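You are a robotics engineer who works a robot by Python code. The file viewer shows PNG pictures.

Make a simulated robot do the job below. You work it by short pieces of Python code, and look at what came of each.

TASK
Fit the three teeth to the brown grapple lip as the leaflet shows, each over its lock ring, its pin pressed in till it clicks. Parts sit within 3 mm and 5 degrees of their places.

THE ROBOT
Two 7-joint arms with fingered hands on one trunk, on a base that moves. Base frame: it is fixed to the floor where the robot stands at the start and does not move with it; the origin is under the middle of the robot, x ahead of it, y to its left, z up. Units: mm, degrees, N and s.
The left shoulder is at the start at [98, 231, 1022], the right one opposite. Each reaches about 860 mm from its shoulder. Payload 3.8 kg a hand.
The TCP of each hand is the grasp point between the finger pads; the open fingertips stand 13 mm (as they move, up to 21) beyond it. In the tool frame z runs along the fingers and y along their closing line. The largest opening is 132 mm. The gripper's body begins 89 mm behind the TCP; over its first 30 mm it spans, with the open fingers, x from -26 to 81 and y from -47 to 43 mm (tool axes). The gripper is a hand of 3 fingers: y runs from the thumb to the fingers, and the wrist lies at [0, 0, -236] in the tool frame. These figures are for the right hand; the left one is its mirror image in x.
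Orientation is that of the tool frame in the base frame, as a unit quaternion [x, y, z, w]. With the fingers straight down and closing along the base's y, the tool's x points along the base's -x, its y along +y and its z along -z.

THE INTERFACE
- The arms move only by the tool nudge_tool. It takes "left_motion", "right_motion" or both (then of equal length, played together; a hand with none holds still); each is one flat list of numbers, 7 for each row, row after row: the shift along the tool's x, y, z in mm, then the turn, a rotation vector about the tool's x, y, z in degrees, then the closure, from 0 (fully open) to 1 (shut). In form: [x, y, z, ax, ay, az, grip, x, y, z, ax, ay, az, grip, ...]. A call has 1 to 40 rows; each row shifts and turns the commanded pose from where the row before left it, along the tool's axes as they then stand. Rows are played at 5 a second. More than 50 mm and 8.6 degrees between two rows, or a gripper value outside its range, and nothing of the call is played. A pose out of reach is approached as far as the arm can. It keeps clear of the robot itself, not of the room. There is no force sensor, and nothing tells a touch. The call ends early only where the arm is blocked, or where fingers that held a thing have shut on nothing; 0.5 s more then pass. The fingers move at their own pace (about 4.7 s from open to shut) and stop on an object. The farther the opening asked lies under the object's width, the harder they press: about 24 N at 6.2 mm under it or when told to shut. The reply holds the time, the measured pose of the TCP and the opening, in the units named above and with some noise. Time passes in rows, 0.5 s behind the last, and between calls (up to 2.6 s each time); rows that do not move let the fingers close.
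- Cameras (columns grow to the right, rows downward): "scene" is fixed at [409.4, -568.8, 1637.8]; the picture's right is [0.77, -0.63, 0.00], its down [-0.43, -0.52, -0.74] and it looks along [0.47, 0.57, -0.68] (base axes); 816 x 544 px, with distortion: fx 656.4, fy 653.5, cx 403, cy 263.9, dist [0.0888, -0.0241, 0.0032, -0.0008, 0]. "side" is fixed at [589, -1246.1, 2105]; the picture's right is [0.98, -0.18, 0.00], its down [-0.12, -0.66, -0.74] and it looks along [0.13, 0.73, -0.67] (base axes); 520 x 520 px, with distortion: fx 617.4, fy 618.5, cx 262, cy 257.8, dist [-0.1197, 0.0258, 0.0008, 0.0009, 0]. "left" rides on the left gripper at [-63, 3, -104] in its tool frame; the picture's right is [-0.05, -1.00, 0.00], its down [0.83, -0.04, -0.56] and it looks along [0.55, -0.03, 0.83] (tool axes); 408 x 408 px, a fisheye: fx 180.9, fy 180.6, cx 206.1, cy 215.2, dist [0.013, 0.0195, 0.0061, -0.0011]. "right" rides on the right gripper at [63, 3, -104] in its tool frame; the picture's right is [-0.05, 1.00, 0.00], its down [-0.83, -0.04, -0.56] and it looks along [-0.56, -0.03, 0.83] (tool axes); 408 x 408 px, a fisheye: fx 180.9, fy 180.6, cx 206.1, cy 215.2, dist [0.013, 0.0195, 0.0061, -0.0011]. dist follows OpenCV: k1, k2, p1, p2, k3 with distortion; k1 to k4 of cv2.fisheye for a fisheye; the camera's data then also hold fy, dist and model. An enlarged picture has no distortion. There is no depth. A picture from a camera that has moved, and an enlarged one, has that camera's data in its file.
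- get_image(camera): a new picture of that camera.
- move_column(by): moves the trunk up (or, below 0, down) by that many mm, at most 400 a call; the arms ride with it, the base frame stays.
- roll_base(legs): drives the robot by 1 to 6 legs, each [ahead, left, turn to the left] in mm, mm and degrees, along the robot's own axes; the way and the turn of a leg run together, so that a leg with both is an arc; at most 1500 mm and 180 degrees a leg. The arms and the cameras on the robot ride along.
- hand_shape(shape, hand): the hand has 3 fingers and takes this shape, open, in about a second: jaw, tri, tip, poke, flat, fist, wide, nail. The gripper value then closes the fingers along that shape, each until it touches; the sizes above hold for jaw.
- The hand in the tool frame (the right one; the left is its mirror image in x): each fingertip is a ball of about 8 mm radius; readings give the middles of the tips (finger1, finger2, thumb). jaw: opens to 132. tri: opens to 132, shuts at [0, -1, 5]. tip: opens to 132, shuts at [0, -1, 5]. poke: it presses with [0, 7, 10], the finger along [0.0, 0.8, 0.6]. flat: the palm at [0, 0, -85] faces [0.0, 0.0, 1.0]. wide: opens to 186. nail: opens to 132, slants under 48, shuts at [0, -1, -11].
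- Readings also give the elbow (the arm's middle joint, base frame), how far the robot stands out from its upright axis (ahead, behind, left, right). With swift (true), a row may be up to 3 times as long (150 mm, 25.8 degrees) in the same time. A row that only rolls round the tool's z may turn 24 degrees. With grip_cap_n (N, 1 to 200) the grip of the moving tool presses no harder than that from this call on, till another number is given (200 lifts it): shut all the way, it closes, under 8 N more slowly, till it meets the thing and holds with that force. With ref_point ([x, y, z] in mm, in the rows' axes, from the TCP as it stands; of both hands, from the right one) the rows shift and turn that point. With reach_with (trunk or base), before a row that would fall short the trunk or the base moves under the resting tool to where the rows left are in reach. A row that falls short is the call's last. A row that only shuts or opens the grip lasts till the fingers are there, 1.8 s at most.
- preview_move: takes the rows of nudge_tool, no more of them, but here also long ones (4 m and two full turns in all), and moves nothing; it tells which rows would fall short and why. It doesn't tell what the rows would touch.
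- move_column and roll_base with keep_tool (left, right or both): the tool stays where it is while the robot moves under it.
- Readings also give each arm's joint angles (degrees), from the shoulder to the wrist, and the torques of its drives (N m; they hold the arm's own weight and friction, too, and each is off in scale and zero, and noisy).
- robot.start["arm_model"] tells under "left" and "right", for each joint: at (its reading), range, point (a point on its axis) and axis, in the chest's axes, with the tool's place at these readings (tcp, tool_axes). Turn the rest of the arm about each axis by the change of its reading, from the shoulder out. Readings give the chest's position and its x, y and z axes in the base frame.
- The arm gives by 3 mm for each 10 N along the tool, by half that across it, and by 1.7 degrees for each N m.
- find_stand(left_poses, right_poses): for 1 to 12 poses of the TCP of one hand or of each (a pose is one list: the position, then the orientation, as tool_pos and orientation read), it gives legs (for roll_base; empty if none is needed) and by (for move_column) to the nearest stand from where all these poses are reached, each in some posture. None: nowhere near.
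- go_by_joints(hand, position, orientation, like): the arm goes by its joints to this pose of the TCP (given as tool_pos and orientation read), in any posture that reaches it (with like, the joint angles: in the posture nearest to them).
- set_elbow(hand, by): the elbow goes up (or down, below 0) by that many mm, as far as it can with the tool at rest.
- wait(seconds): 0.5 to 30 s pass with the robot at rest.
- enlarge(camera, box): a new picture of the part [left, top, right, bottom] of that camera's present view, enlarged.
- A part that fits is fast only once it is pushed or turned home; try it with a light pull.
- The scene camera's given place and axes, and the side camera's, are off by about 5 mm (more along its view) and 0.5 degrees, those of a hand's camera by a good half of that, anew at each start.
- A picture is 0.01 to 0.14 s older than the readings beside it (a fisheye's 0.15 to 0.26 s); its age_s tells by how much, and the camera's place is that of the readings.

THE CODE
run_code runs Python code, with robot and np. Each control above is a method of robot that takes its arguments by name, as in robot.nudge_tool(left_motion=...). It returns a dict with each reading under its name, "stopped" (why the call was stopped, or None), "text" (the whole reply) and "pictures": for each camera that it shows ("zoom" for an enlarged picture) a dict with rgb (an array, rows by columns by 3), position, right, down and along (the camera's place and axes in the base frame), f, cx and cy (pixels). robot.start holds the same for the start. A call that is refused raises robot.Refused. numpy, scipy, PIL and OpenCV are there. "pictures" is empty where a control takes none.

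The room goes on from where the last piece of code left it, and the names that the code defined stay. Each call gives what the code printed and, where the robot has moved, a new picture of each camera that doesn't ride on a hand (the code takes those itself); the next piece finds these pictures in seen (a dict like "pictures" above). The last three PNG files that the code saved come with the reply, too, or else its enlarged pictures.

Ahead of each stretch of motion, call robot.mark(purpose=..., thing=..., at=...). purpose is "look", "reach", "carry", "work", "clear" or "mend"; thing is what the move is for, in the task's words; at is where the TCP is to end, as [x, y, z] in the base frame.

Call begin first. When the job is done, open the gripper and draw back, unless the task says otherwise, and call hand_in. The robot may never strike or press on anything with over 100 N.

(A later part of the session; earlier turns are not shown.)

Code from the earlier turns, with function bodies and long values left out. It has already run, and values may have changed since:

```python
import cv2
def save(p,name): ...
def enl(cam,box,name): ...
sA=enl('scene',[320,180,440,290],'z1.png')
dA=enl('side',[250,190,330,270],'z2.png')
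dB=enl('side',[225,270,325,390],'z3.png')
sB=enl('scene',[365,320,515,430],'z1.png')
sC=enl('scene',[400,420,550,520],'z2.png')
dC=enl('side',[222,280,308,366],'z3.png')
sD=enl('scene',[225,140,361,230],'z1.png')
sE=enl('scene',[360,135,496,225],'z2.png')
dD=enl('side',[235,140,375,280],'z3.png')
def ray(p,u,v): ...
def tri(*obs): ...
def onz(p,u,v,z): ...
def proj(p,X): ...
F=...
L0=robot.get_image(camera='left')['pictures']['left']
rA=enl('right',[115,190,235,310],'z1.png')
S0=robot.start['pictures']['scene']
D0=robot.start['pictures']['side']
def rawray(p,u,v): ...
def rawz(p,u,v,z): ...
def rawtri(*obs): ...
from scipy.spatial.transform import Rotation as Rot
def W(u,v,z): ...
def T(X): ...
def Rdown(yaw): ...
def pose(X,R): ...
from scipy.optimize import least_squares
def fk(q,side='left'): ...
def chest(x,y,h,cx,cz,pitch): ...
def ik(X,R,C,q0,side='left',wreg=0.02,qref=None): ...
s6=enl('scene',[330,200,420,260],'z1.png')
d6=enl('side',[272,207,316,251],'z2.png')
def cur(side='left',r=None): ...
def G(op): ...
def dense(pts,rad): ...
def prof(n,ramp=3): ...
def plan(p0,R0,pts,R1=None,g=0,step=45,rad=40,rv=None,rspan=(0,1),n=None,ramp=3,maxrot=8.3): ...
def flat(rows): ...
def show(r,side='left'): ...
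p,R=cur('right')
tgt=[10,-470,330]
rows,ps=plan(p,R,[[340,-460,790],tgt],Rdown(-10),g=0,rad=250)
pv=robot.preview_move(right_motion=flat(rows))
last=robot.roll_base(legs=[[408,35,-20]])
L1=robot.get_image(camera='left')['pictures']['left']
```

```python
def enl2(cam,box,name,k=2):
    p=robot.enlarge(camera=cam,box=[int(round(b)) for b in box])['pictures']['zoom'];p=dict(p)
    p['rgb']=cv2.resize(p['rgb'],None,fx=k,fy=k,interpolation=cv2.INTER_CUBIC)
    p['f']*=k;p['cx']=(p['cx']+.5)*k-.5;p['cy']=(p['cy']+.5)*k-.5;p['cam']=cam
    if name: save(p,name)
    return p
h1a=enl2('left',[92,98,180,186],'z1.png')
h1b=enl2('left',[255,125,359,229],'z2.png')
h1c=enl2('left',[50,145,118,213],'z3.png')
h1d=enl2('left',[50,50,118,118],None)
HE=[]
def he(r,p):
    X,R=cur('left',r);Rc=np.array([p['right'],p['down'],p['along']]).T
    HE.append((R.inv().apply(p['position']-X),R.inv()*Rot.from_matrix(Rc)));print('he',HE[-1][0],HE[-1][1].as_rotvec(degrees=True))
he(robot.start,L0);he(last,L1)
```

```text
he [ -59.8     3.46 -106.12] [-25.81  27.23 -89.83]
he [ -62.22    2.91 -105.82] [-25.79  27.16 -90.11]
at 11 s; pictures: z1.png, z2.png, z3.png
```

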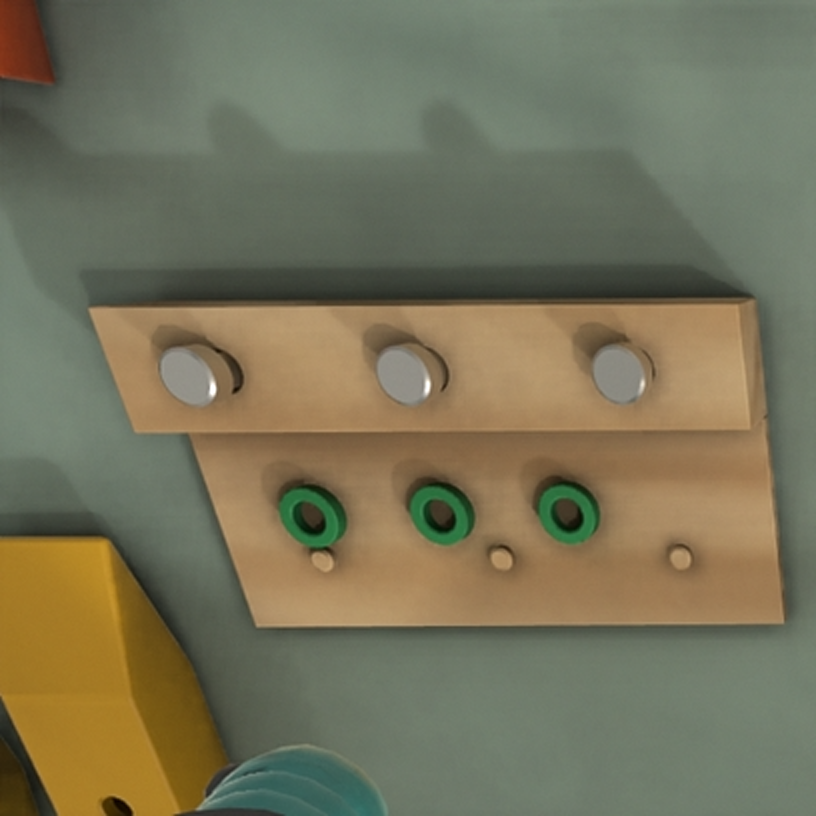

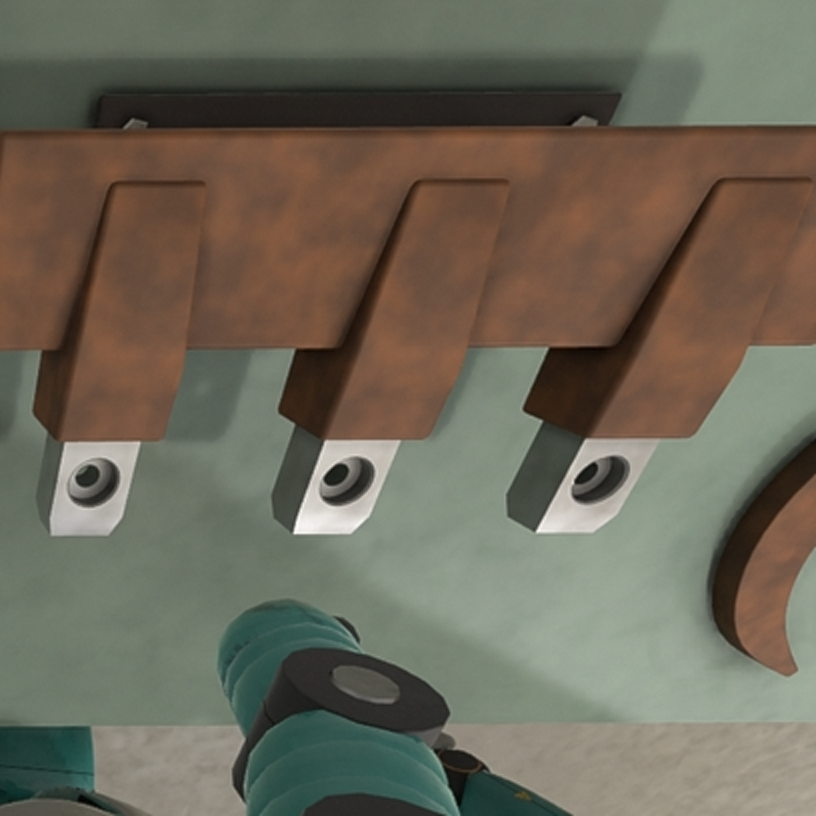

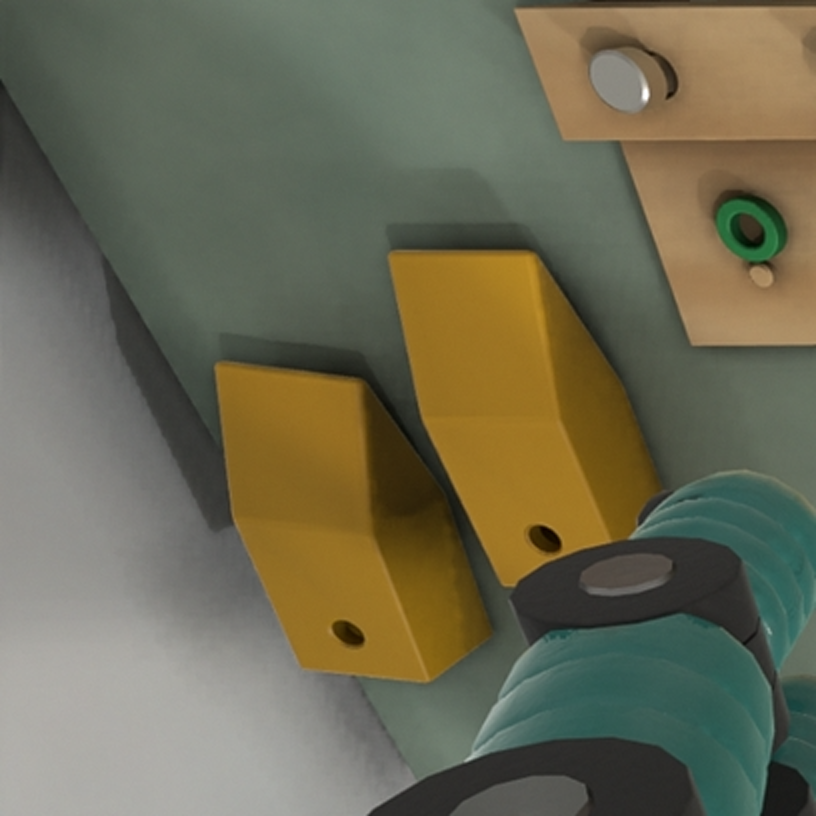

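```python
for p_ in (sA,sB,sC,sD,sE,s6): p_['cam']='scene'
for p_ in (dA,dB,dC,dD,d6): p_['cam']='side'
rA2=dict(rA);rA2['f']*=2;rA2['cx']=rA['cx']*2+.5;rA2['cy']=rA['cy']*2+.5;rA2['cam']='right'
OBS={k:list(v) for k,v in F.items() if k not in('Y2hole_','n1a','n2a','n3a')}
def add(k,*o): OBS.setdefault(k,[]).append(o)
for k,u,v in [('pin1',186,376),('pin2',402,375),('pin3',619,375),('ring1',308,517),('ring2',438.5,515.5),('ring3',567,515),('trayTL',256,627),('trayBL',784,623),('blkBR',738,302),('blkBL',751,430),('blkTL',134,433),('blkTR',89,307)]: add(k,h1a,u,v)
for k,u,v in [('hole1',93.5,482),('hole2',347,480.5),('hole3',600.5,479),('n1b',109,535),('n2b',351,534),('n3b',592,533),('n1c',141,440),('n2c',401,439),('n3c',661,438)]: add(k,h1b,u,v)
for k,u,v in [('Y1hole',347.5,633),('Y2hole',543.5,538.5)]: add(k,h1c,u,v)
for k,u,v in [('hole3',203,311),('hole2',459,356),('hole1',699.5,398)]: add(k,rA2,u,v)
CAMS=['scene','side','left','right'];COR={c:np.zeros(6) for c in CAMS}
def cc(p,cor=None):
    c=(cor or COR)[p['cam']];M=np.array([p['right'],p['down'],p['along']]).T
    M2=M@Rot.from_rotvec(np.radians(c[3:])).as_matrix();q=dict(p)
    q['position']=np.array(p['position'])+M@c[:3];q['right'],q['down'],q['along']=M2.T
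    return q
SAME=[['pin1','pin2','pin3'],['ring1','ring2','ring3'],['hole1','hole2','hole3','n1c','n2c','n3c'],['n1b','n2b','n3b'],['Y1hole','Y2hole','Rhole'],['trayTL','trayBL'],['blkBR','blkBL','blkTL','blkTR']]
PRI={'scene':[5,5,8,.5,.5,.5],'side':[5,5,8,.5,.5,.5],'left':[2,2,3,.3,.3,.3],'right':[3,3,4,.3,.3,.3]}
EXTRA=[]
def BA(verbose=True):
    global PT
    ks=list(OBS);x0=np.r_[np.concatenate([COR[c] for c in CAMS]),np.concatenate([tri(*OBS[k])[0] for k in ks])]
    def f(x,det=False):
        cor={c:x[6*i:6*i+6] for i,c in enumerate(CAMS)};P={k:x[24+3*i:27+3*i] for i,k in enumerate(ks)};res=[];cache={};D={}
        for k in ks:
            for p,u,v in OBS[k]:
                if id(p) not in cache: cache[id(p)]=cc(p,cor)
                q=cache[id(p)];z=(P[k]-q['position'])@q['along']
                e=(proj(q,P[k])-[u,v])*z/q['f'];s=np.hypot(.1,z/q['f']*(0.8 if k[:3] in('pin','rin','hol') else 1.5))
                res+=list(e/s);D.setdefault(k,[]).append(round(float(np.linalg.norm(e)),1))
        for g in SAME:
            zz=np.array([P[k][2] for k in g if k in P]);res+=list((zz-zz.mean())/.15)
        for c in CAMS: res+=list(cor[c]/PRI[c])
        for ex in EXTRA: res+=list(ex(cor,P))
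        return (cor,P,D) if det else np.array(res)
    s=least_squares(f,x0,loss='soft_l1',f_scale=2);cor,PT,D=f(s.x,True);COR.update(cor)
    if verbose:
        for c in CAMS: print(c,COR[c])
        for k in ks:
            if verbose is True or k[:3] in verbose: print(k,'uvz',T(PT[k]),D[k])
BA()
save(h1d,'z1.png')
sH=enl('scene',[340,70,476,170],'z2.png');sH['cam']='scene'
dH=enl('side',[255,125,341,211],'z3.png');dH['cam']='side'
X,R=cur()
for t in last['left_fingertips']: print(proj(cc(sH),X+R.apply(t)),proj(cc(dH),X+R.apply(t)))
```

```text
scene [ 2.25  2.21 -1.66 -0.18  0.13  0.29]
side [-1.68  1.52  2.1  -0.03  0.21 -0.17]
left [-0.19 -0.49  1.06 -0.14  0.17  0.05]
right [ 0.77  1.38 -4.2  -0.12  0.01 -0.18]
pin1 uvz [892.26 501.83 907.17] [0.1, 0.3, 0.1]
pin2 uvz [892.04 436.98 907.17] [0.1, 0.4, 0.1]
pin3 uvz [891.61 372.01 907.23] [0.3, 0.2, 0.1]
ring1 uvz [845.01 499.72 868.33] [0.1, 0.2, 0.1]
ring2 uvz [845.28 453.78 868.35] [0.1, 0.1, 0.0]
ring3 uvz [845.1  408.76 868.37] [0.1, 0.1, 0.1]
trayTL uvz [805.27 536.57 860.09] [0.4, 0.2, 0.2]
trayBL uvz [804.88 337.6  860.07] [0.3, 0.2, 0.2]
trayBLb uvz [805.08 337.88 853.02] [0.0, 0.1]
blkBR uvz [909.03 337.41 888.48] [0.5, 0.4, 0.3]
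blkBRb uvz [909.25 338.09 853.13] [0.2, 0.4]
blkBL uvz [874.13 337.28 888.47] [0.2, 0.5, 0.2]
blkTL uvz [874.89 536.09 888.47] [0.1, 0.5, 0.3]
blkTR uvz [909.49 535.58 888.48] [0.1, 0.4, 0.1]
hole1 uvz [783.83 118.51 938.53] [0.0, 0.2, 0.3, 0.1]
hole2 uvz [783.51   9.01 938.53] [0.1, 0.1, 0.3, 0.0]
hole3 uvz [ 783.11 -100.46  938.54] [0.1, 0.4, 0.5, 0.1]
n1b uvz [757.74 105.64 935.86] [0.2, 0.6, 0.3]
n2b uvz [757.68  -3.63 935.87] [0.1, 0.6, 0.3]
n3b uvz [ 757.09 -113.22  935.83] [0.1, 0.3, 0.5]
n1c uvz [803.27 102.59 938.56] [0.2, 0.4, 0.8]
n2c uvz [802.85  -6.52 938.57] [0.2, 0.3, 0.9]
n3c uvz [ 802.47 -116.18  938.55] [0.2, 0.2, 1.1]
Y1hole uvz [707.41 685.52 892.2 ] [0.1, 0.4, 0.1]
Y2hole uvz [745.25 594.87 892.2 ] [0.1, 0.3, 0.2]
Rhole uvz [987.93 564.44 892.2 ] [0.1, 0.3]
[368.62 127.26] [287.39 251.9 ]
[280.9  143.77] [233.27 247.22]
[536.47 432.46] [214.57 448.68]
at 11 s; pictures: z1.png, z2.png, z3.png
```

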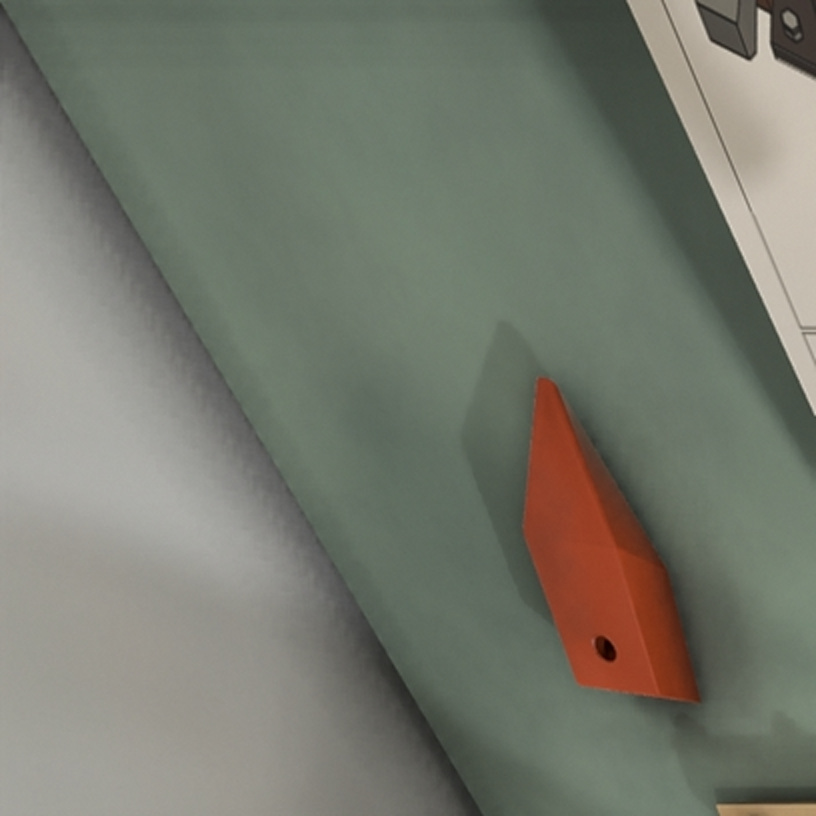

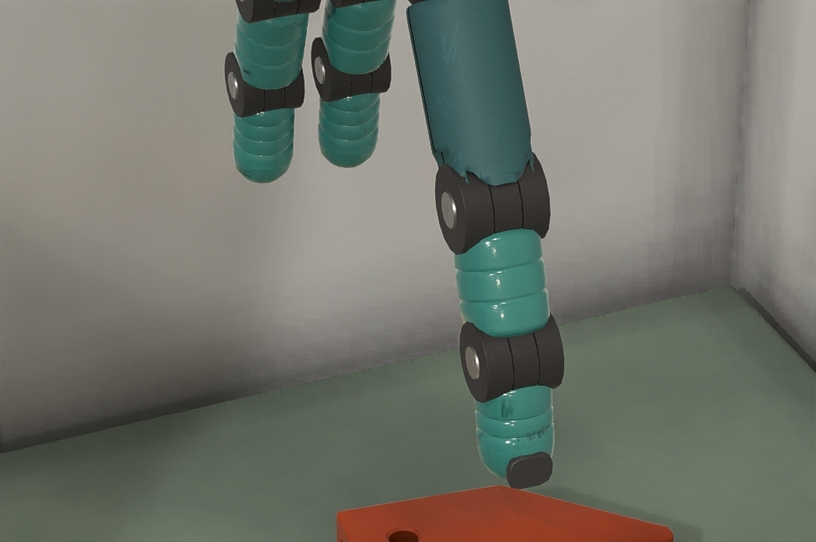

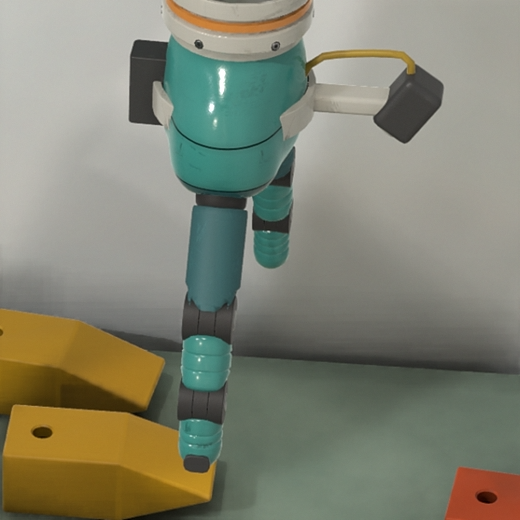

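```python
add('Rhole',h1d,605,648)
def Ry(a): return Rdown(-16.4+a)
LOG=[]
def snap():
    global Lp
    Lp=dict(robot.get_image(camera='left')['pictures']['left']);Lp['cam']='left';he(last,Lp);LOG.append((last,Lp));return Lp
def toolpose(p):
    t=np.mean([h[0] for h in HE],0);Rm=Rot.concatenate([h[1] for h in HE]).mean()
    R=Rot.from_matrix(np.array([p['right'],p['down'],p['along']]).T)*Rm.inv()
    return np.array(p['position'])-R.apply(t),R
CMD=list(cur())
def play(rows,poses,check=True,**kw):
    global last
    if check:
        pv=robot.preview_move(left_motion=flat(rows))['text']
        if 'every row' not in pv: raise Exception(pv)
    last=robot.nudge_tool(left_motion=flat(rows),**kw);CMD[:]=poses[-1];show(last);snap()
    X,R=toolpose(Lp);print('   cmd',T(CMD[0]),'cam-derived',T(X),'diff',T(X-CMD[0]),'rotdiff',(R*CMD[1].inv()).as_rotvec(degrees=True))
def go(pts,R1=None,g=0,cap=None,check=True,hold=0,**kw):
    rows,poses=plan(CMD[0],CMD[1],pts,R1,g=g,**kw)
    if hold: rows=np.vstack([rows]+[[0,0,0,0,0,0,rows[-1,6]]]*hold)
    play(rows,poses,check,**({'grip_cap_n':cap} if cap else {}))
def fproj(p,X):
    q=np.array([p['right'],p['down'],p['along']])@(np.array(X)-p['position'])
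    K=np.array([[p['f'],0,p['cx']],[0,p['fy'],p['cy']],[0,0,1.]])
    if p['model']=='fisheye': return cv2.fisheye.projectPoints(q.reshape(1,1,3),np.zeros(3),np.zeros(3),K,np.array(p['dist'],float))[0].ravel()
    return cv2.projectPoints(q.reshape(1,1,3),np.zeros(3),np.zeros(3),K,np.array(p['dist'],float))[0].ravel()
S0=dict(S0,cam='scene');D0=dict(D0,cam='side')
def look(cam,X,w,name=None):
    c=fproj(cc({'left':Lp,'scene':S0,'side':D0}[cam]),X);h=w*2/3 if cam=='scene' else w
    mx={'left':(408,408),'scene':(816,544),'side':(520,520)}[cam]
    c=np.clip(c,[w/2,h/2],[mx[0]-w/2,mx[1]-h/2])
    return enl2(cam,[c[0]-w/2,c[1]-h/2,c[0]+w/2,c[1]+h/2],name,{'left':2,'scene':1,'side':1.5}[cam])
L1=dict(L1,cam='left');tips1=np.array(last['left_fingertips'])
tgt=W(841,407,925)
robot.mark(purpose='reach',thing='lock ring',at=list(W(842,407,875)))
go([tgt+[0,0,110],tgt],Ry(22),g=G(32),n=17,rad=100)
h2a=look('left',PT['ring3'],170,'z1.png')
s2a=look('scene',PT['ring3']+[0,0,30],136,'z2.png')
d2a=look('side',PT['ring3']+[0,0,30],70,'z3.png')
```

```text
t 14.9 stopped None | uvz [843.32 406.23 925.9 ] rot [-0.11  0.02 22.02] gap 32.8 tips [[-12.5, 23.9, 4.5], [11.9, 23.9, 5.3], [-0.6, -25.3, 3.6]]
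   q [113.0, 99.5, -88.8, 117.5, -77.1, 81.0, -23.3] tq [8.79, 1.92, 5.15, -0.5, -0.06, -0.1, -0.01] elbow uvz [ 613.33  594.77 1200.1 ]
he [ -61.47    4.7  -102.52] [-25.91  27.19 -90.08]
   cmd [841. 407. 925.] cam-derived [843.13 407.31 923.63] diff [ 2.13  0.31 -1.37] rotdiff [-0.05  0.04  0.08]
at 15 s; pictures: scene, side, z1.png, z2.png, z3.png
```

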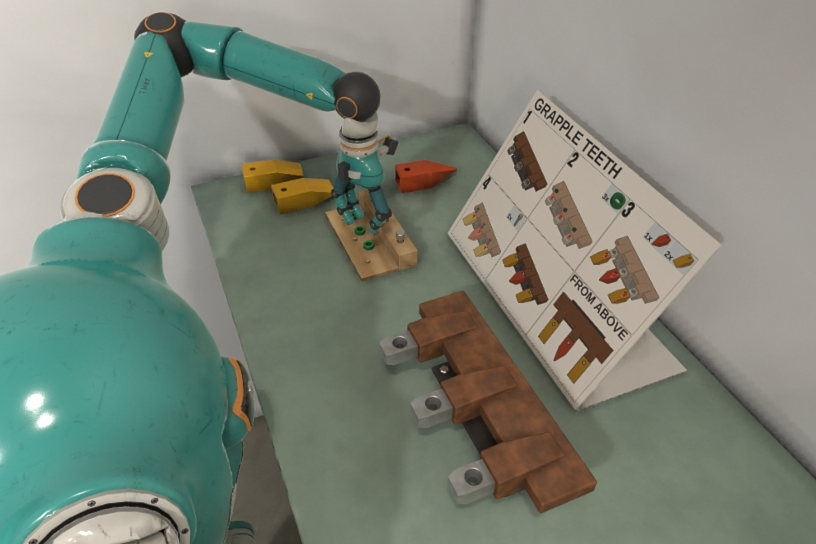

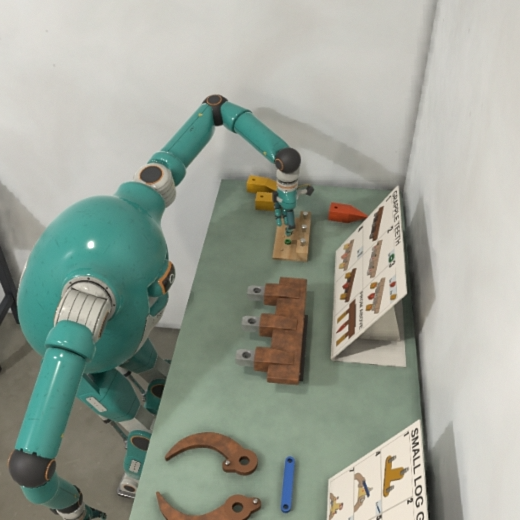

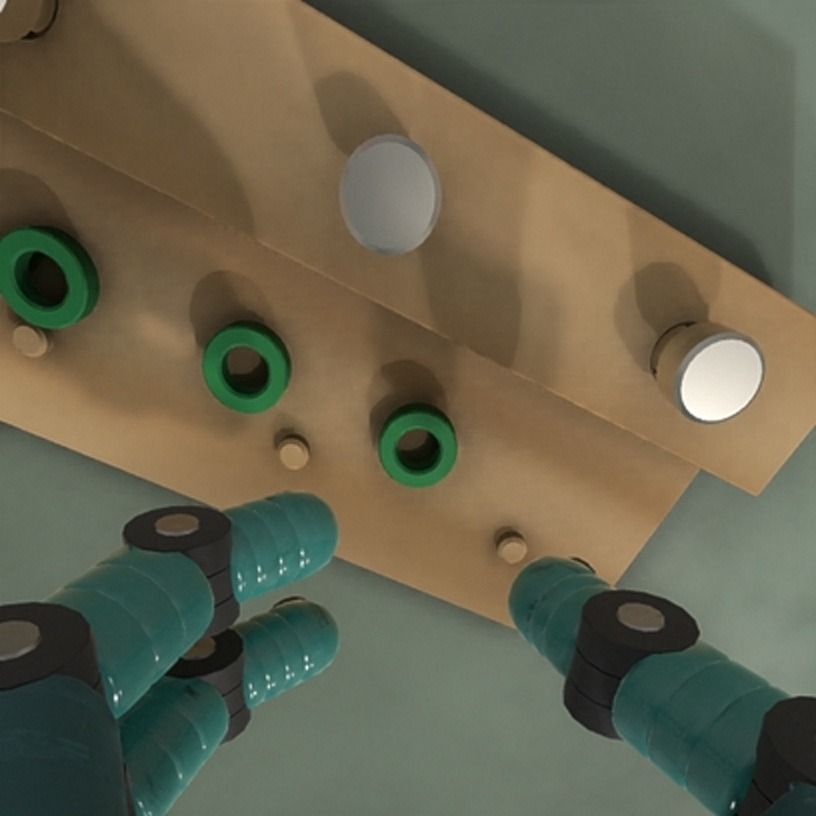

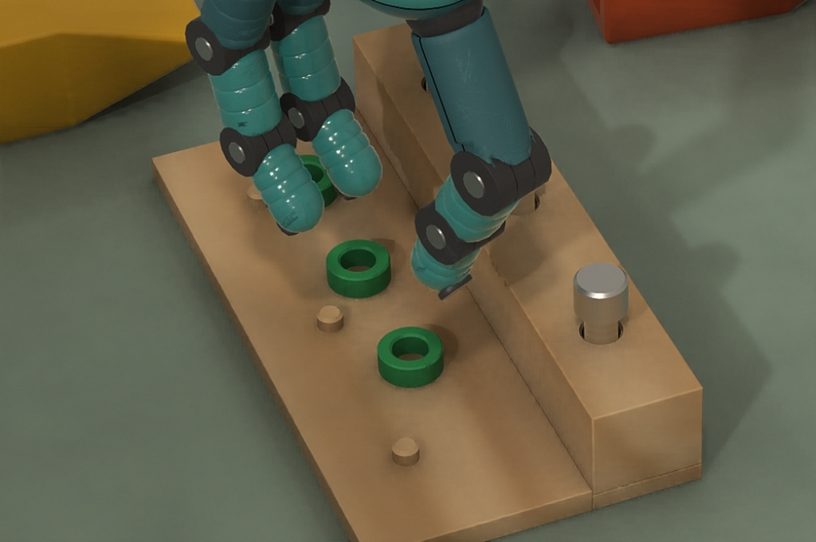

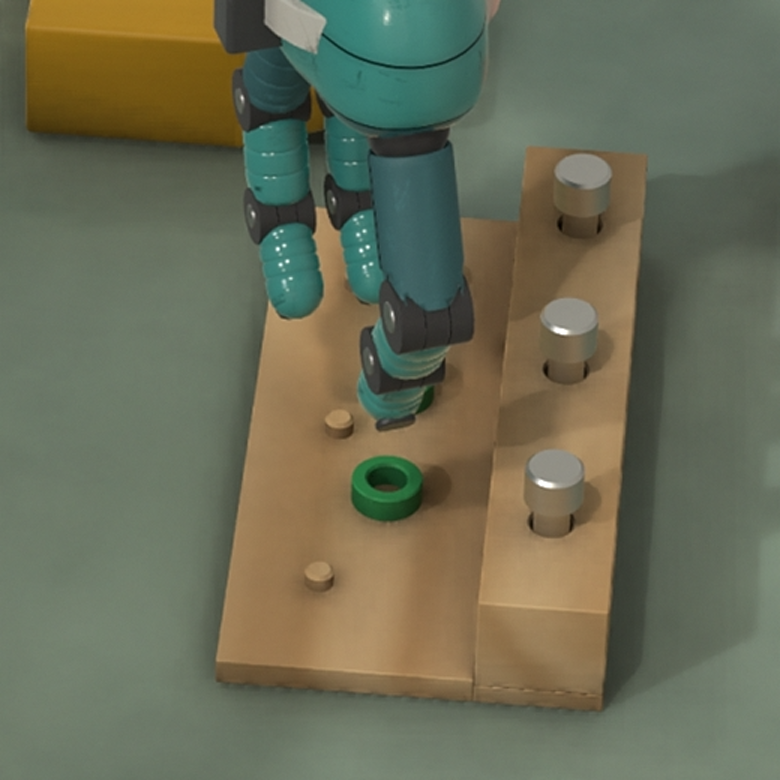

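```python
for k,u,v in [('pin2',390.5,196),('pin3',721.5,379),('ring1',42,279),('ring2',244.5,370),('ring3',418,449),('blkBL',758,495)]: add(k,h2a,u,v)
for k,o in dict(tA2=[(h2a,297,533),(s2a,355,170)],tB2=[(h2a,304,636),(s2a,297,206),(d2a,297,293)],tT2=[(h2a,549,596),(s2a,439,264),(d2a,386,394)],
  tA1=[(sH,348,139),(dH,270.5,251)],tB1=[(sH,263,154)],tT1=[(sH,514,446),(dH,199.5,446)]).items():
    if len(o)>1: OBS[k]=o
L2=Lp;tips2=np.array(last['left_fingertips'])
PRI['right']=[8,8,5,.5,.5,.5]
BA()
for nm,p_,tp in (('1',L1,tips1),('2',L2,tips2)):
    X,R=toolpose(p_)
    for i,c in enumerate('ABT'):
        if 't'+c+nm in PT: print(c,nm,R.inv().apply(PT['t'+c+nm]-X),tp[i])
X,R=toolpose(Lp)
s2b=look('scene',X+[0,0,-3],75,'z2.png')
h2b=look('left',X+[0,0,-5],100,'z1.png')
```

```text
scene [ 5.1  -0.05 -9.66 -0.31  0.4   0.23]
side [ -0.95   4.91 -11.45  -0.04   0.45  -0.16]
left [-1.98 -6.3  -3.78  0.22  0.2   0.24]
right [-1.08  3.64 -2.73 -0.14 -0.09 -0.11]
pin1 uvz [902.44 505.63 902.06] [0.3, 0.5, 0.2]
pin2 uvz [901.89 439.93 902.11] [0.2, 0.5, 0.3, 0.1]
pin3 uvz [901.51 374.23 902.17] [0.4, 0.2, 0.2, 0.1]
ring1 uvz [854.71 503.54 862.21] [0.1, 0.3, 0.3, 0.1]
ring2 uvz [854.92 457.36 862.19] [0.1, 0.2, 0.1, 0.0]
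ring3 uvz [854.72 411.95 862.17] [0.0, 0.2, 0.4, 0.2]
trayTL uvz [814.67 540.89 853.99] [0.2, 0.1, 0.2]
trayBL uvz [813.74 339.67 853.98] [0.3, 0.4, 0.1]
trayBLb uvz [813.97 340.12 846.81] [0.1, 0.2]
blkBR uvz [919.12 339.43 882.72] [0.4, 0.5, 0.4]
blkBRb uvz [919.22 339.14 848.08] [0.3, 0.4]
blkBL uvz [883.91 339.49 882.68] [0.1, 0.3, 0.5, 0.3]
blkTL uvz [885.03 540.55 882.7 ] [0.2, 0.5, 0.3]
blkTR uvz [920.09 540.09 882.71] [0.2, 0.4, 0.1]
hole1 uvz [791.54 117.78 934.47] [0.1, 0.3, 0.4, 0.0]
hole2 uvz [790.97   6.95 934.52] [0.1, 0.0, 0.3, 0.0]
hole3 uvz [ 790.33 -103.89  934.59] [0.1, 0.3, 0.4, 0.0]
n1b uvz [765.12 104.84 931.68] [0.3, 0.5, 0.3]
n2b uvz [764.8   -5.73 931.71] [0.1, 0.6, 0.3]
n3b uvz [ 763.96 -116.71  931.68] [0.1, 0.3, 0.4]
n1c uvz [811.18 101.61 934.55] [0.1, 0.5, 0.8]
n2c uvz [810.52  -8.82 934.58] [0.2, 0.2, 1.0]
n3c uvz [ 809.94 -119.86  934.58] [0.3, 0.3, 1.3]
Y1hole uvz [715.79 691.76 885.89] [0.2, 0.3, 0.3]
Y2hole uvz [753.83 600.28 885.89] [0.2, 0.3, 0.3]
Rhole uvz [999.84 569.52 885.91] [0.3, 0.7, 0.3]
tA2 uvz [847.84 434.12 916.65] [0.0, 0.0]
tB2 uvz [826.67 425.16 916.06] [0.1, 0.4, 0.4]
tT2 uvz [854.99 384.92 915.57] [0.1, 0.3, 0.5]
tA1 uvz [ 881.07  337.4  1189.6 ] [0.1, 0.2]
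tT1 uvz [ 860.3   190.18 1189.49] [0.2, 0.5]
A 1 [-11.96  74.36   6.83] [-11.6  74.4   5. ]
T 1 [ -0.03 -73.83   6.95] [  0.5 -74.4   4.4]
A 2 [-14.44  23.09   6.95] [-12.5  23.9   4.5]
B 2 [ 8.54 22.73  7.56] [11.9 23.9  5.3]
T 2 [ -2.57 -25.19   8.08] [ -0.6 -25.3   3.6]
at 15 s; pictures: z2.png, z1.png
```

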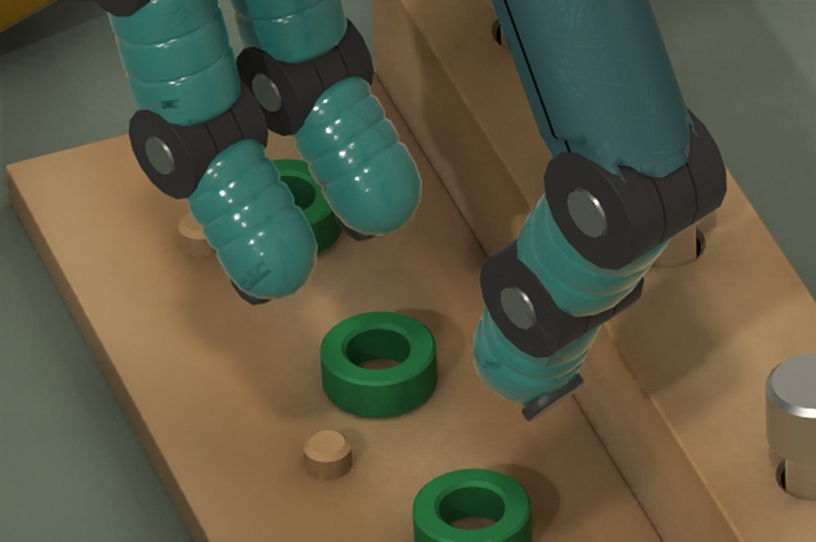

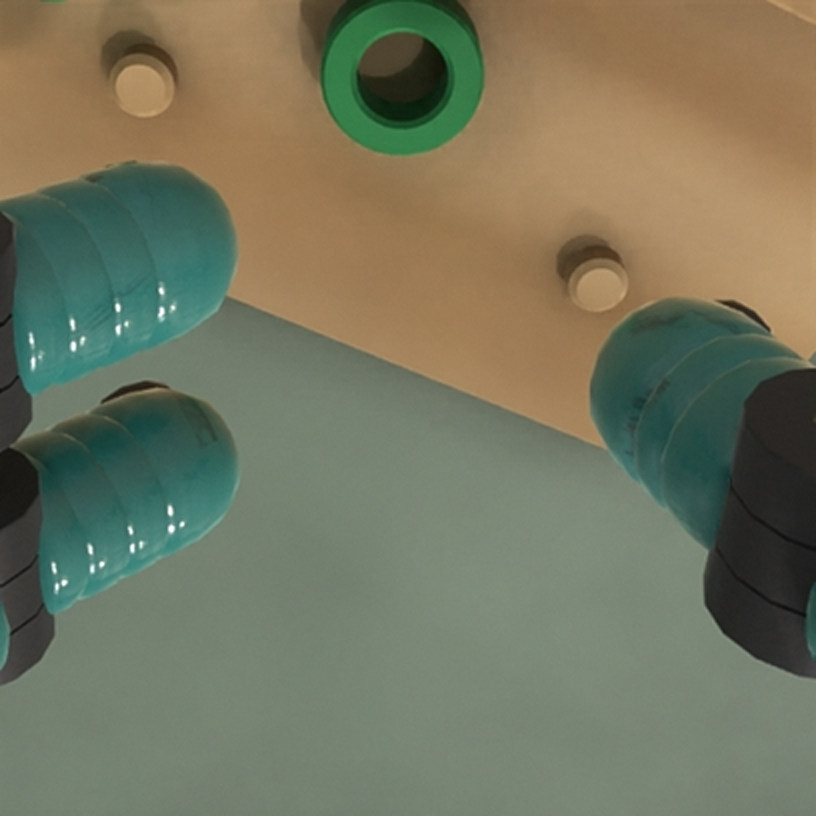

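```python
from scipy.sparse import lil_matrix
STOPS={}
def key(p): return tuple(np.round(np.r_[p['position'],p['along']],3))
def regstop(r,p): STOPS[key(p)]=dict(r=r,p=p)
regstop({'left_tool_pos':[903.2,10.2,1195.5],'left_orientation':[0.173,0.985,0.0,-0.001],'left_fingertips':tips1},L1);regstop(last,L2)
MOUNT=np.zeros(6);M0=np.array([-63,3,-104.]);RM0=Rot.concatenate([h[1] for h in HE]).mean()
TIPS={'1':key(L1),'2':key(L2)}
SP={}
def base_pose(k):
    s=STOPS[k];Xr,Rr=cur('left',s['r']);Xc,Rc=toolpose(s['p']);return WC*Xc+(1-WC)*Xr,Rc
WC=.6;SPOS=.8
def stoppose(k,sp=None,bp=None):
    d=(SP if sp is None else sp).get(k,np.zeros(6));X,R=bp[k] if bp else base_pose(k)
    return X+d[:3],Rot.from_rotvec(np.radians(d[3:]))*R
cc_old=cc
def cc(p,cor=None,mount=None,sp=None,bp=None):
    if p['cam']!='left': return cc_old(p,cor)
    m=MOUNT if mount is None else mount
    X,R=stoppose(key(p),sp,bp);q=dict(p);q['position']=X+R.apply(M0+m[:3])
    q['right'],q['down'],q['along']=(R*RM0*Rot.from_rotvec(np.radians(m[3:]))).as_matrix().T
    return q
def BA(verbose=True):
    global PT
    ks=list(OBS);sk=sorted({key(o[0]) for k in ks for o in OBS[k] if o[0]['cam']=='left'}|set(TIPS.values()));bp={k:base_pose(k) for k in sk}
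    FC=['scene','side','right'];n0=24+6*len(sk)
    x0=np.r_[np.concatenate([COR[c] for c in FC]),MOUNT,np.concatenate([SP.get(k,np.zeros(6)) for k in sk]),np.concatenate([PT[k] if k in PT else tri(*[(cc(o[0]),o[1],o[2]) for o in OBS[k]])[0] for k in ks])]
    grp={}
    for i,k in enumerate(ks):
        for p,u,v in OBS[k]: grp.setdefault(id(p),[p,[],[],[]]);g=grp[id(p)];g[1].append(i);g[2].append([u,v]);g[3].append(.8 if k[:3] in('pin','rin','hol') else 2.5 if k[0]=='t' and k[1] in 'ABT' else 1.5)
    def f(x,det=False):
        cor={c:x[6*i:6*i+6] for i,c in enumerate(FC)};m=x[18:24];sp={k:x[24+6*i:30+6*i] for i,k in enumerate(sk)}
        PA=x[n0:].reshape(-1,3);P=dict(zip(ks,PA));res=[];D={}
        for p,ii,uv,sg in grp.values():
            q=cc(p,cor,m,sp,bp);z=(PA[ii]-q['position'])@q['along']
            e=(proj(q,PA[ii])-uv)*(z/q['f'])[:,None];res.append((e/np.hypot(.1,z/q['f']*np.array(sg))[:,None]).ravel())
            if det:
                for i,ee in zip(ii,e): D.setdefault(ks[i],[]).append(round(float(np.linalg.norm(ee)),1))
        for g in SAME:
            zz=np.array([P[k][2] for k in g if k in P]);res.append((zz-zz.mean())/.15)
        for c in FC: res.append(cor[c]/PRI[c])
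        res.append(m/[3,3,3,.3,.3,.3])
        for k in sk: res.append(sp[k]/[SPOS,SPOS,SPOS,.08,.08,.08])
        for nm,k in TIPS.items():
            X,R=stoppose(k,sp,bp)
            for i,c in enumerate('ABT'):
                if 't'+c+nm in P: res.append((R.inv().apply(P['t'+c+nm]-X)-STOPS[k]['r']['left_fingertips'][i])/.6)
        return (cor,m,sp,P,D) if det else np.concatenate(res)
    s=least_squares(f,x0,loss='soft_l1',f_scale=2);cor,m,sp,PT,D=f(s.x,True);COR.update(cor);MOUNT[:]=m;SP.update(sp)
    if verbose:
        for c in FC: print(c,COR[c])
        print('mount',MOUNT,'cost',s.cost)
        for k in STOPS:
            if k in SP: print('stop',T(bp[k][0]),T(SP[k][:3]),SP[k][3:])
        for k in ks:
            if verbose is True or k[:3] in verbose: print(k,'uvz',T(PT[k]),D[k])
def snap():
    global Lp
    Lp=dict(robot.get_image(camera='left')['pictures']['left']);Lp['cam']='left';he(last,Lp);LOG.append((last,Lp,CMD[0].copy()));regstop(last,Lp);return Lp
def now(): return stoppose(key(Lp))
OBS['tA2']+=[(h2b,152,247),(s2b,376,189)];OBS['tB2']+=[(h2b,166,461),(s2b,271,252)];OBS['tT2']+=[(h2b,678,388),(s2b,521,357)]
add('ring3',h2b,401.5,79)
BA(['pin','rin','hol','tra','blk','tA2','tB2','tT2'])
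X,R=now()
for c in 'ABT': print(c,R.inv().apply(PT['t'+c+'2']-X))
def ontool(p,u,v,ax,val):
    X,R=now();o,d=ray(cc(p),u,v);o=R.inv().apply(o-X);d=R.inv().apply(d);return o+d*(val-o[ax])/d[ax]
for xx in (4,5,6): print(xx,ontool(s2b,528,419,0,xx),ontool(s2b,523,409,0,xx),ontool(s2b,583,380,0,-xx),ontool(s2b,577,375,0,-xx),ontool(h2b,722,300,0,-xx),ontool(h2b,760,312,0,-xx),ontool(d2a,380,430,0,xx))
d2b=look('side',X+[0,0,-3],40,'z3.png')
print('ring3 in tool',R.inv().apply(PT['ring3']-X))
```

```text
scene [ 6.09 -0.61 -3.89 -0.2   0.23  0.31]
side [ 0.34  4.36 -1.48  0.06  0.37 -0.13]
right [ 0.67  5.14 -2.87 -0.18 -0.03 -0.15]
mount [-3.14  3.41 -2.74  0.22  0.14  0.15] cost 35.556278598610675
stop [ 864.24  264.25 1196.06] [-0.01 -0.46 -0.46] [-0.03 -0.01  0.02]
stop [843.21 406.88 924.54] [-0.13  0.63  0.39] [ 0.01  0.01 -0.03]
pin1 uvz [899.89 505.21 906.15] [0.2, 0.5, 0.2]
pin2 uvz [899.48 439.81 906.19] [0.1, 0.5, 0.3, 0.1]
pin3 uvz [899.12 374.47 906.25] [0.3, 0.2, 0.2, 0.1]
ring1 uvz [852.5  503.19 866.64] [0.1, 0.3, 0.2, 0.1]
ring2 uvz [852.73 457.2  866.61] [0.1, 0.2, 0.1, 0.1]
ring3 uvz [852.41 412.06 866.61] [0.1, 0.2, 0.4, 0.4, 0.1]
trayTL uvz [812.65 540.24 858.54] [0.2, 0.1, 0.2]
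trayBL uvz [811.91 340.13 858.53] [0.3, 0.3, 0.1]
trayBLb uvz [812.09 340.68 851.28] [0.1, 0.2]
blkBR uvz [916.58 339.96 886.88] [0.4, 0.4, 0.4]
blkBRb uvz [916.63 340.06 852.1 ] [0.3, 0.4]
blkBL uvz [881.63 339.97 886.84] [0.2, 0.3, 0.4, 0.3]
blkTL uvz [882.56 540.03 886.86] [0.2, 0.5, 0.3]
blkTR uvz [917.39 539.6  886.87] [0.2, 0.3, 0.1]
hole1 uvz [790.14 119.61 937.89] [0.0, 0.2, 0.3, 0.0]
hole2 uvz [789.65   9.49 937.91] [0.1, 0.0, 0.2, 0.0]
hole3 uvz [ 789.07 -100.59  937.96] [0.3, 0.4, 0.0, 0.1]
tA2 uvz [845.87 433.97 920.41] [0.3, 0.0, 0.2, 0.5]
tB2 uvz [824.67 425.12 919.95] [0.2, 0.1, 0.4, 0.4, 0.4]
tT2 uvz [852.72 384.65 920.15] [0.7, 0.1, 0.3, 0.3, 0.3]
A [-12.52  23.49   4.49]
B [10.44 23.24  4.98]
T [ -0.37 -24.8    4.79]
4 [  4.   -30.5   11.99] [  4.   -29.41  10.56] [ -4.   -35.     6.04] [ -4.   -33.63   5.81] [ -4.   -30.54  15.91] [ -4.   -33.81  13.7 ] [  4.   -32.62  10.48]
5 [  5.   -31.61  10.73] [  5.   -30.52   9.3 ] [ -5.   -33.91   7.27] [ -5.   -32.54   7.04] [ -5.   -29.95  13.93] [ -5.   -33.16  11.76] [  5.   -35.46   7.95]
6 [  6.   -32.73   9.47] [  6.   -31.64   8.05] [ -6.   -32.81   8.5 ] [ -6.   -31.44   8.27] [ -6.   -29.35  11.96] [ -6.   -32.52   9.82] [  6.   -38.3    5.42]
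ring3 in tool [-10.42   0.75  58.31]
at 15 s; pictures: z3.png
```

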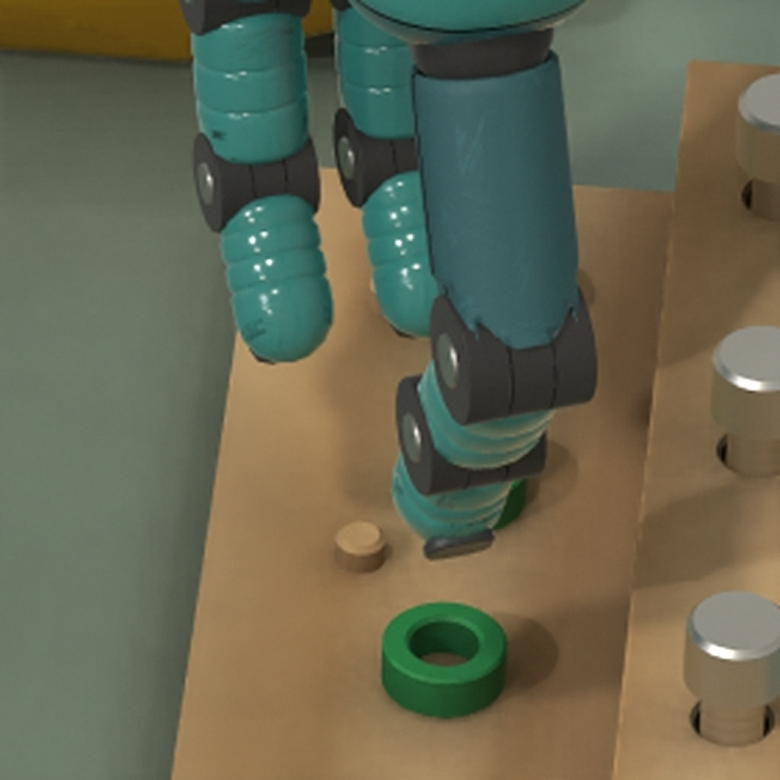

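```python
X,R=now();d=PT['ring3']-(X+R.apply([-.7,1.7,6.0]))
tgt=CMD[0]+d
robot.mark(purpose='reach',thing='lock ring',at=list(tgt))
go([tgt+[0,0,30],tgt],g=G(32),step=16,rad=20)
X,R=now();print('ring in tool',R.inv().apply(PT['ring3']-X))
h3=look('left',PT['ring3'],100,'z1.png')
s3=look('scene',PT['ring3'],75,'z2.png')
def circ(p,c,r,col=(255,0,0),n=(0,0,1),img=None):
    n=np.array(n,float);a=np.cross(n,[1,0,0.]);a/=np.linalg.norm(a);b=np.cross(n,a)
    for t in np.linspace(0,2*np.pi,48,endpoint=False):
        q=proj(cc(p),c+r*(a*np.cos(t)+b*np.sin(t)));cv2.circle(img,(int(q[0]*16),int(q[1]*16)),16,col,-1,cv2.LINE_AA,4)
im=h3['rgb'].copy();circ(h3,PT['ring3'],10,img=im);circ(h3,PT['ring3'],5.5,img=im);save(im,'z1.png')
```

```text
t 16.4 stopped None | uvz [851.95 409.82 872.4 ] rot [-0.21  0.15 22.02] gap 32.9 tips [[-12.5, 23.9, 4.5], [11.9, 23.9, 5.3], [-0.6, -25.3, 3.6]]
   q [110.1, 96.4, -95.0, 115.7, -81.4, 73.0, -23.5] tq [9.98, 3.42, 5.01, -0.29, 0.03, -0.01, -0.03] elbow uvz [ 629.63  588.62 1193.4 ]
he [ -62.58    2.76 -104.65] [-25.96  27.14 -90.  ]
   cmd [850.33 409.72 872.68] cam-derived [853.08 409.69 872.31] diff [ 2.75 -0.03 -0.37] rotdiff [-0.16  0.15 -0.  ]
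ring in tool [-0.68  2.25  5.73]
at 16 s; pictures: scene, side, z2.png, z1.png
```

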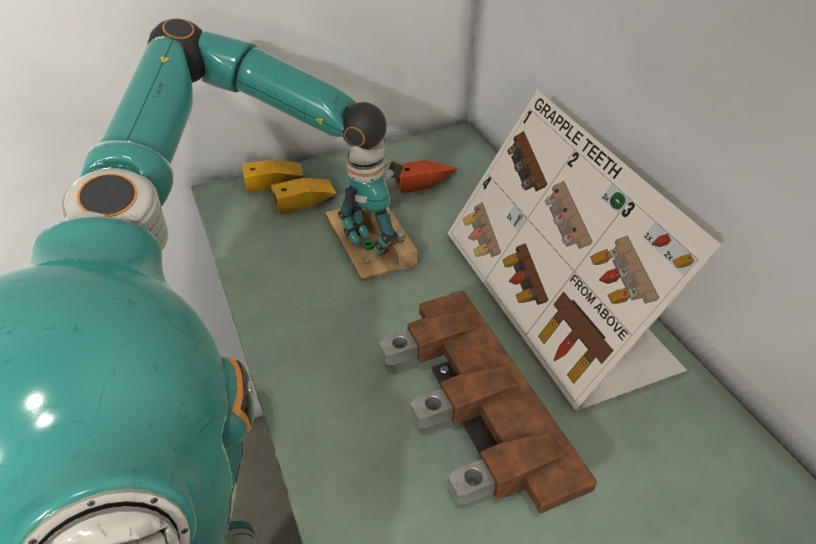

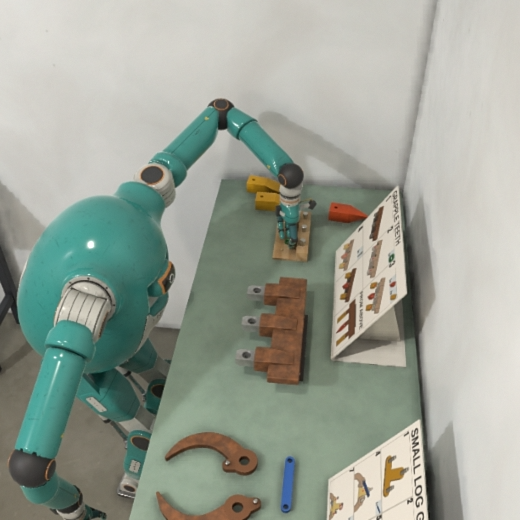

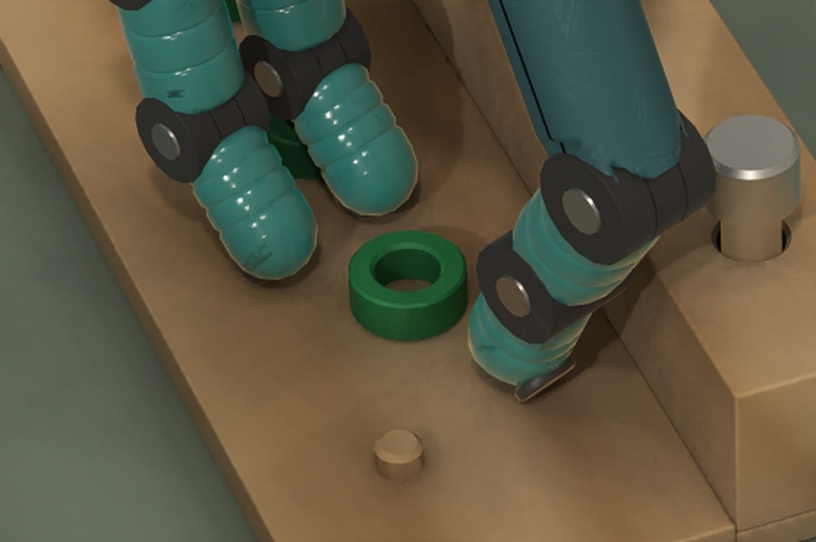

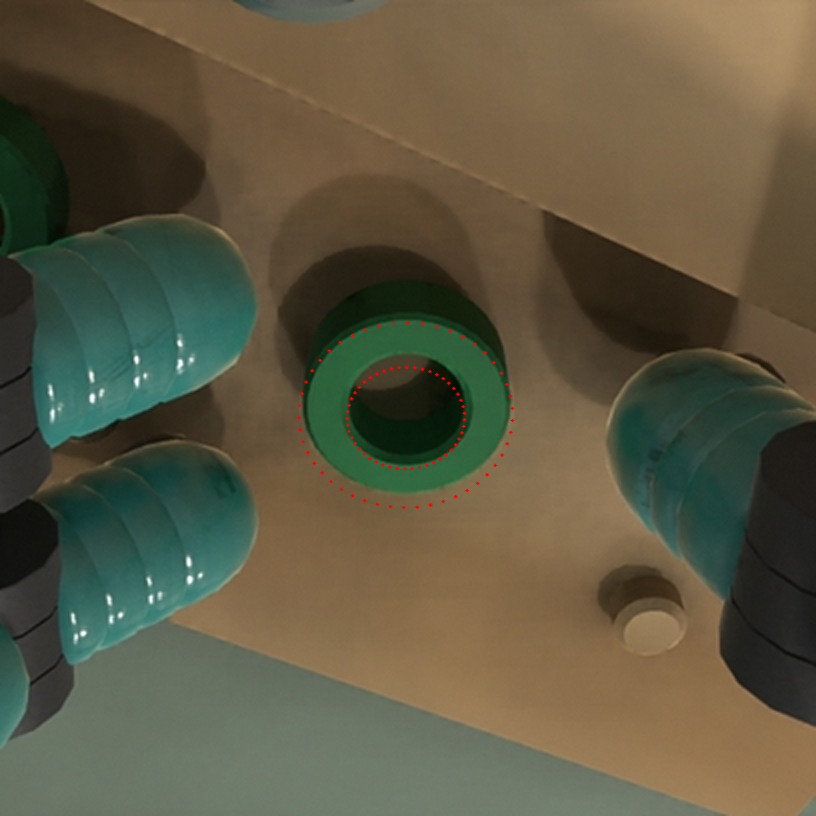

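```python
add('ring3',h3,408.5,407);add('ring3',s3,407.5,268)
d3=look('side',PT['ring3'],40,'z3.png')
TIPS['3']=key(Lp)
def same(p_from,u,v,p_to): return (p_to,(u-p_from['cx'])/p_from['f']*p_to['f']+p_to['cx'],(v-p_from['cy'])/p_from['f']*p_to['f']+p_to['cy'])
OBS['tA3']=[same(h2b,152,247,h3),(s3,372,170)];OBS['tB3']=[same(h2b,166,461,h3),(s3,272,235)];OBS['tT3']=[same(h2b,678,388,h3),(s3,515,340)]
OBS['peg3']=[(h2b,597.5,287),(h3,651,629),(s3,399,443),(h2a,511.5,550)]
print([o[0][1:] for o in (OBS['tA3'],OBS['tB3'],OBS['tT3'])])
BA(['rin','hol','tA3','tB3','tT3','peg'])
X,R=now()
for k in ('ring3','tA3','tB3','tT3'): print(k,R.inv().apply(PT[k]-X))
```

```text
[(170.58832618025752, 299.1548497854077), (184.4921888412017, 511.68532188841203), (692.9763090128756, 439.1866094420601)]
scene [ 6.55 -0.35 -5.19 -0.2   0.2   0.28]
side [ 0.24  4.62 -3.54  0.06  0.37 -0.18]
right [ 0.43  4.83 -3.35 -0.17 -0.04 -0.17]
mount [-2.95  3.59 -3.16  0.29  0.16  0.12] cost 44.817812231412695
stop [ 864.05  264.37 1196.08] [ 0.04 -0.62 -0.45] [-0.01 -0.01  0.01]
stop [842.98 406.9  924.56] [ 0.2   0.76 -0.14] [ 0.01 -0.01 -0.02]
stop [852.63 409.74 872.34] [-0.36  0.05  0.52] [ 0.    0.01 -0.01]
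ring1 uvz [852.38 503.59 866.23] [0.2, 0.2, 0.2, 0.1]
ring2 uvz [852.65 457.52 866.21] [0.1, 0.2, 0.1, 0.1]
ring3 uvz [852.47 412.25 866.23] [0.1, 0.2, 0.3, 0.4, 0.2, 0.1, 0.1]
hole1 uvz [790.11 119.35 937.64] [0.1, 0.2, 0.3, 0.0]
hole2 uvz [789.68   9.07 937.67] [0.1, 0.0, 0.2, 0.0]
hole3 uvz [ 789.18 -101.17  937.72] [0.3, 0.5, 0.0, 0.1]
tA3 uvz [854.93 436.33 868.39] [0.1, 0.5]
tB3 uvz [833.55 427.42 867.75] [0.0, 0.5]
tT3 uvz [861.73 386.78 868.3 ] [0.2, 0.5]
peg3 uvz [836.75 375.73 862.9 ] [0.1, 0.2, 0.1, 0.2]
ring3 [-1.13  2.22  6.63]
tA3 [-12.42  23.62   4.38]
tB3 [10.74 23.37  5.09]
tT3 [ -0.17 -24.87   4.63]
at 16 s; pictures: z3.png
```

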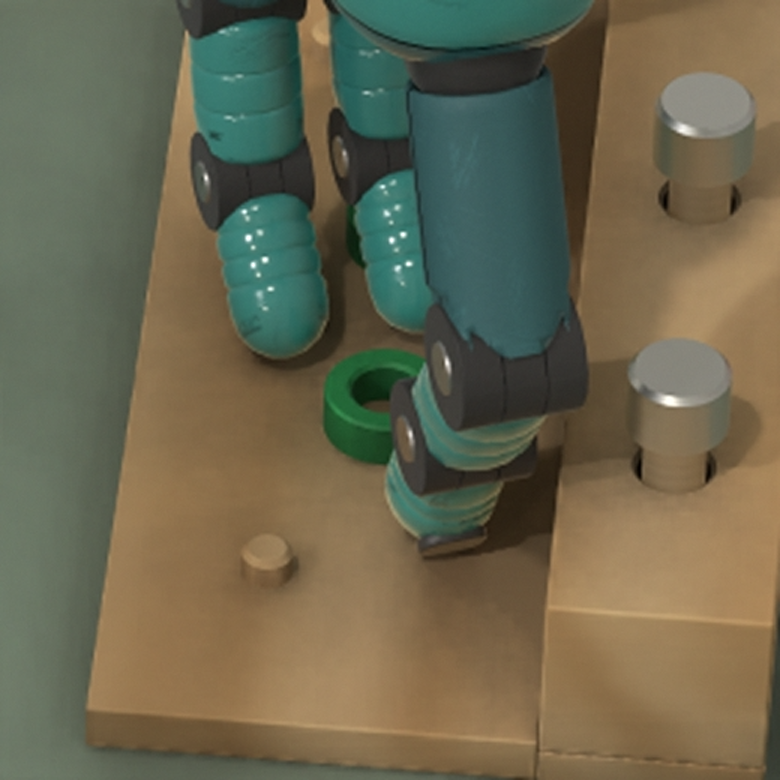

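```python
def grip(g,cap=None,n=1):
    rows=np.array([[0,0,0,0,0,0,g]]*n,float);play(rows,[tuple(CMD)],False,**({'grip_cap_n':cap} if cap else {}))
robot.mark(purpose='reach',thing='lock ring',at=list(CMD[0]))
go([CMD[0]+[0,0,-.6]],g=1,cap=10,n=1,hold=5,check=False)
h4=look('left',PT['ring3'],100,'z1.png')
s4=look('scene',PT['ring3'],75,'z2.png')
```

```text
t 19.0 stopped None | uvz [852.26 409.49 872.4 ] rot [-0.23  0.03 22.02] gap 11.7 tips [[-12.4, 14.2, 5.1], [12.1, 14.3, 5.4], [-0.5, -12.2, 3.7]]
   q [110.0, 96.5, -94.9, 115.8, -81.4, 72.9, -23.5] tq [8.68, 2.96, 4.02, -0.46, 0.0, 0.18, -0.04] elbow uvz [ 630.17  589.61 1191.4 ]
he [ -62.7     2.86 -104.72] [-25.95  27.22 -89.99]
   cmd [850.33 409.72 872.08] cam-derived [853.2  409.4  872.42] diff [ 2.87 -0.33  0.34] rotdiff [-0.22  0.05  0.01]
at 19 s; pictures: scene, side, z1.png, z2.png
```

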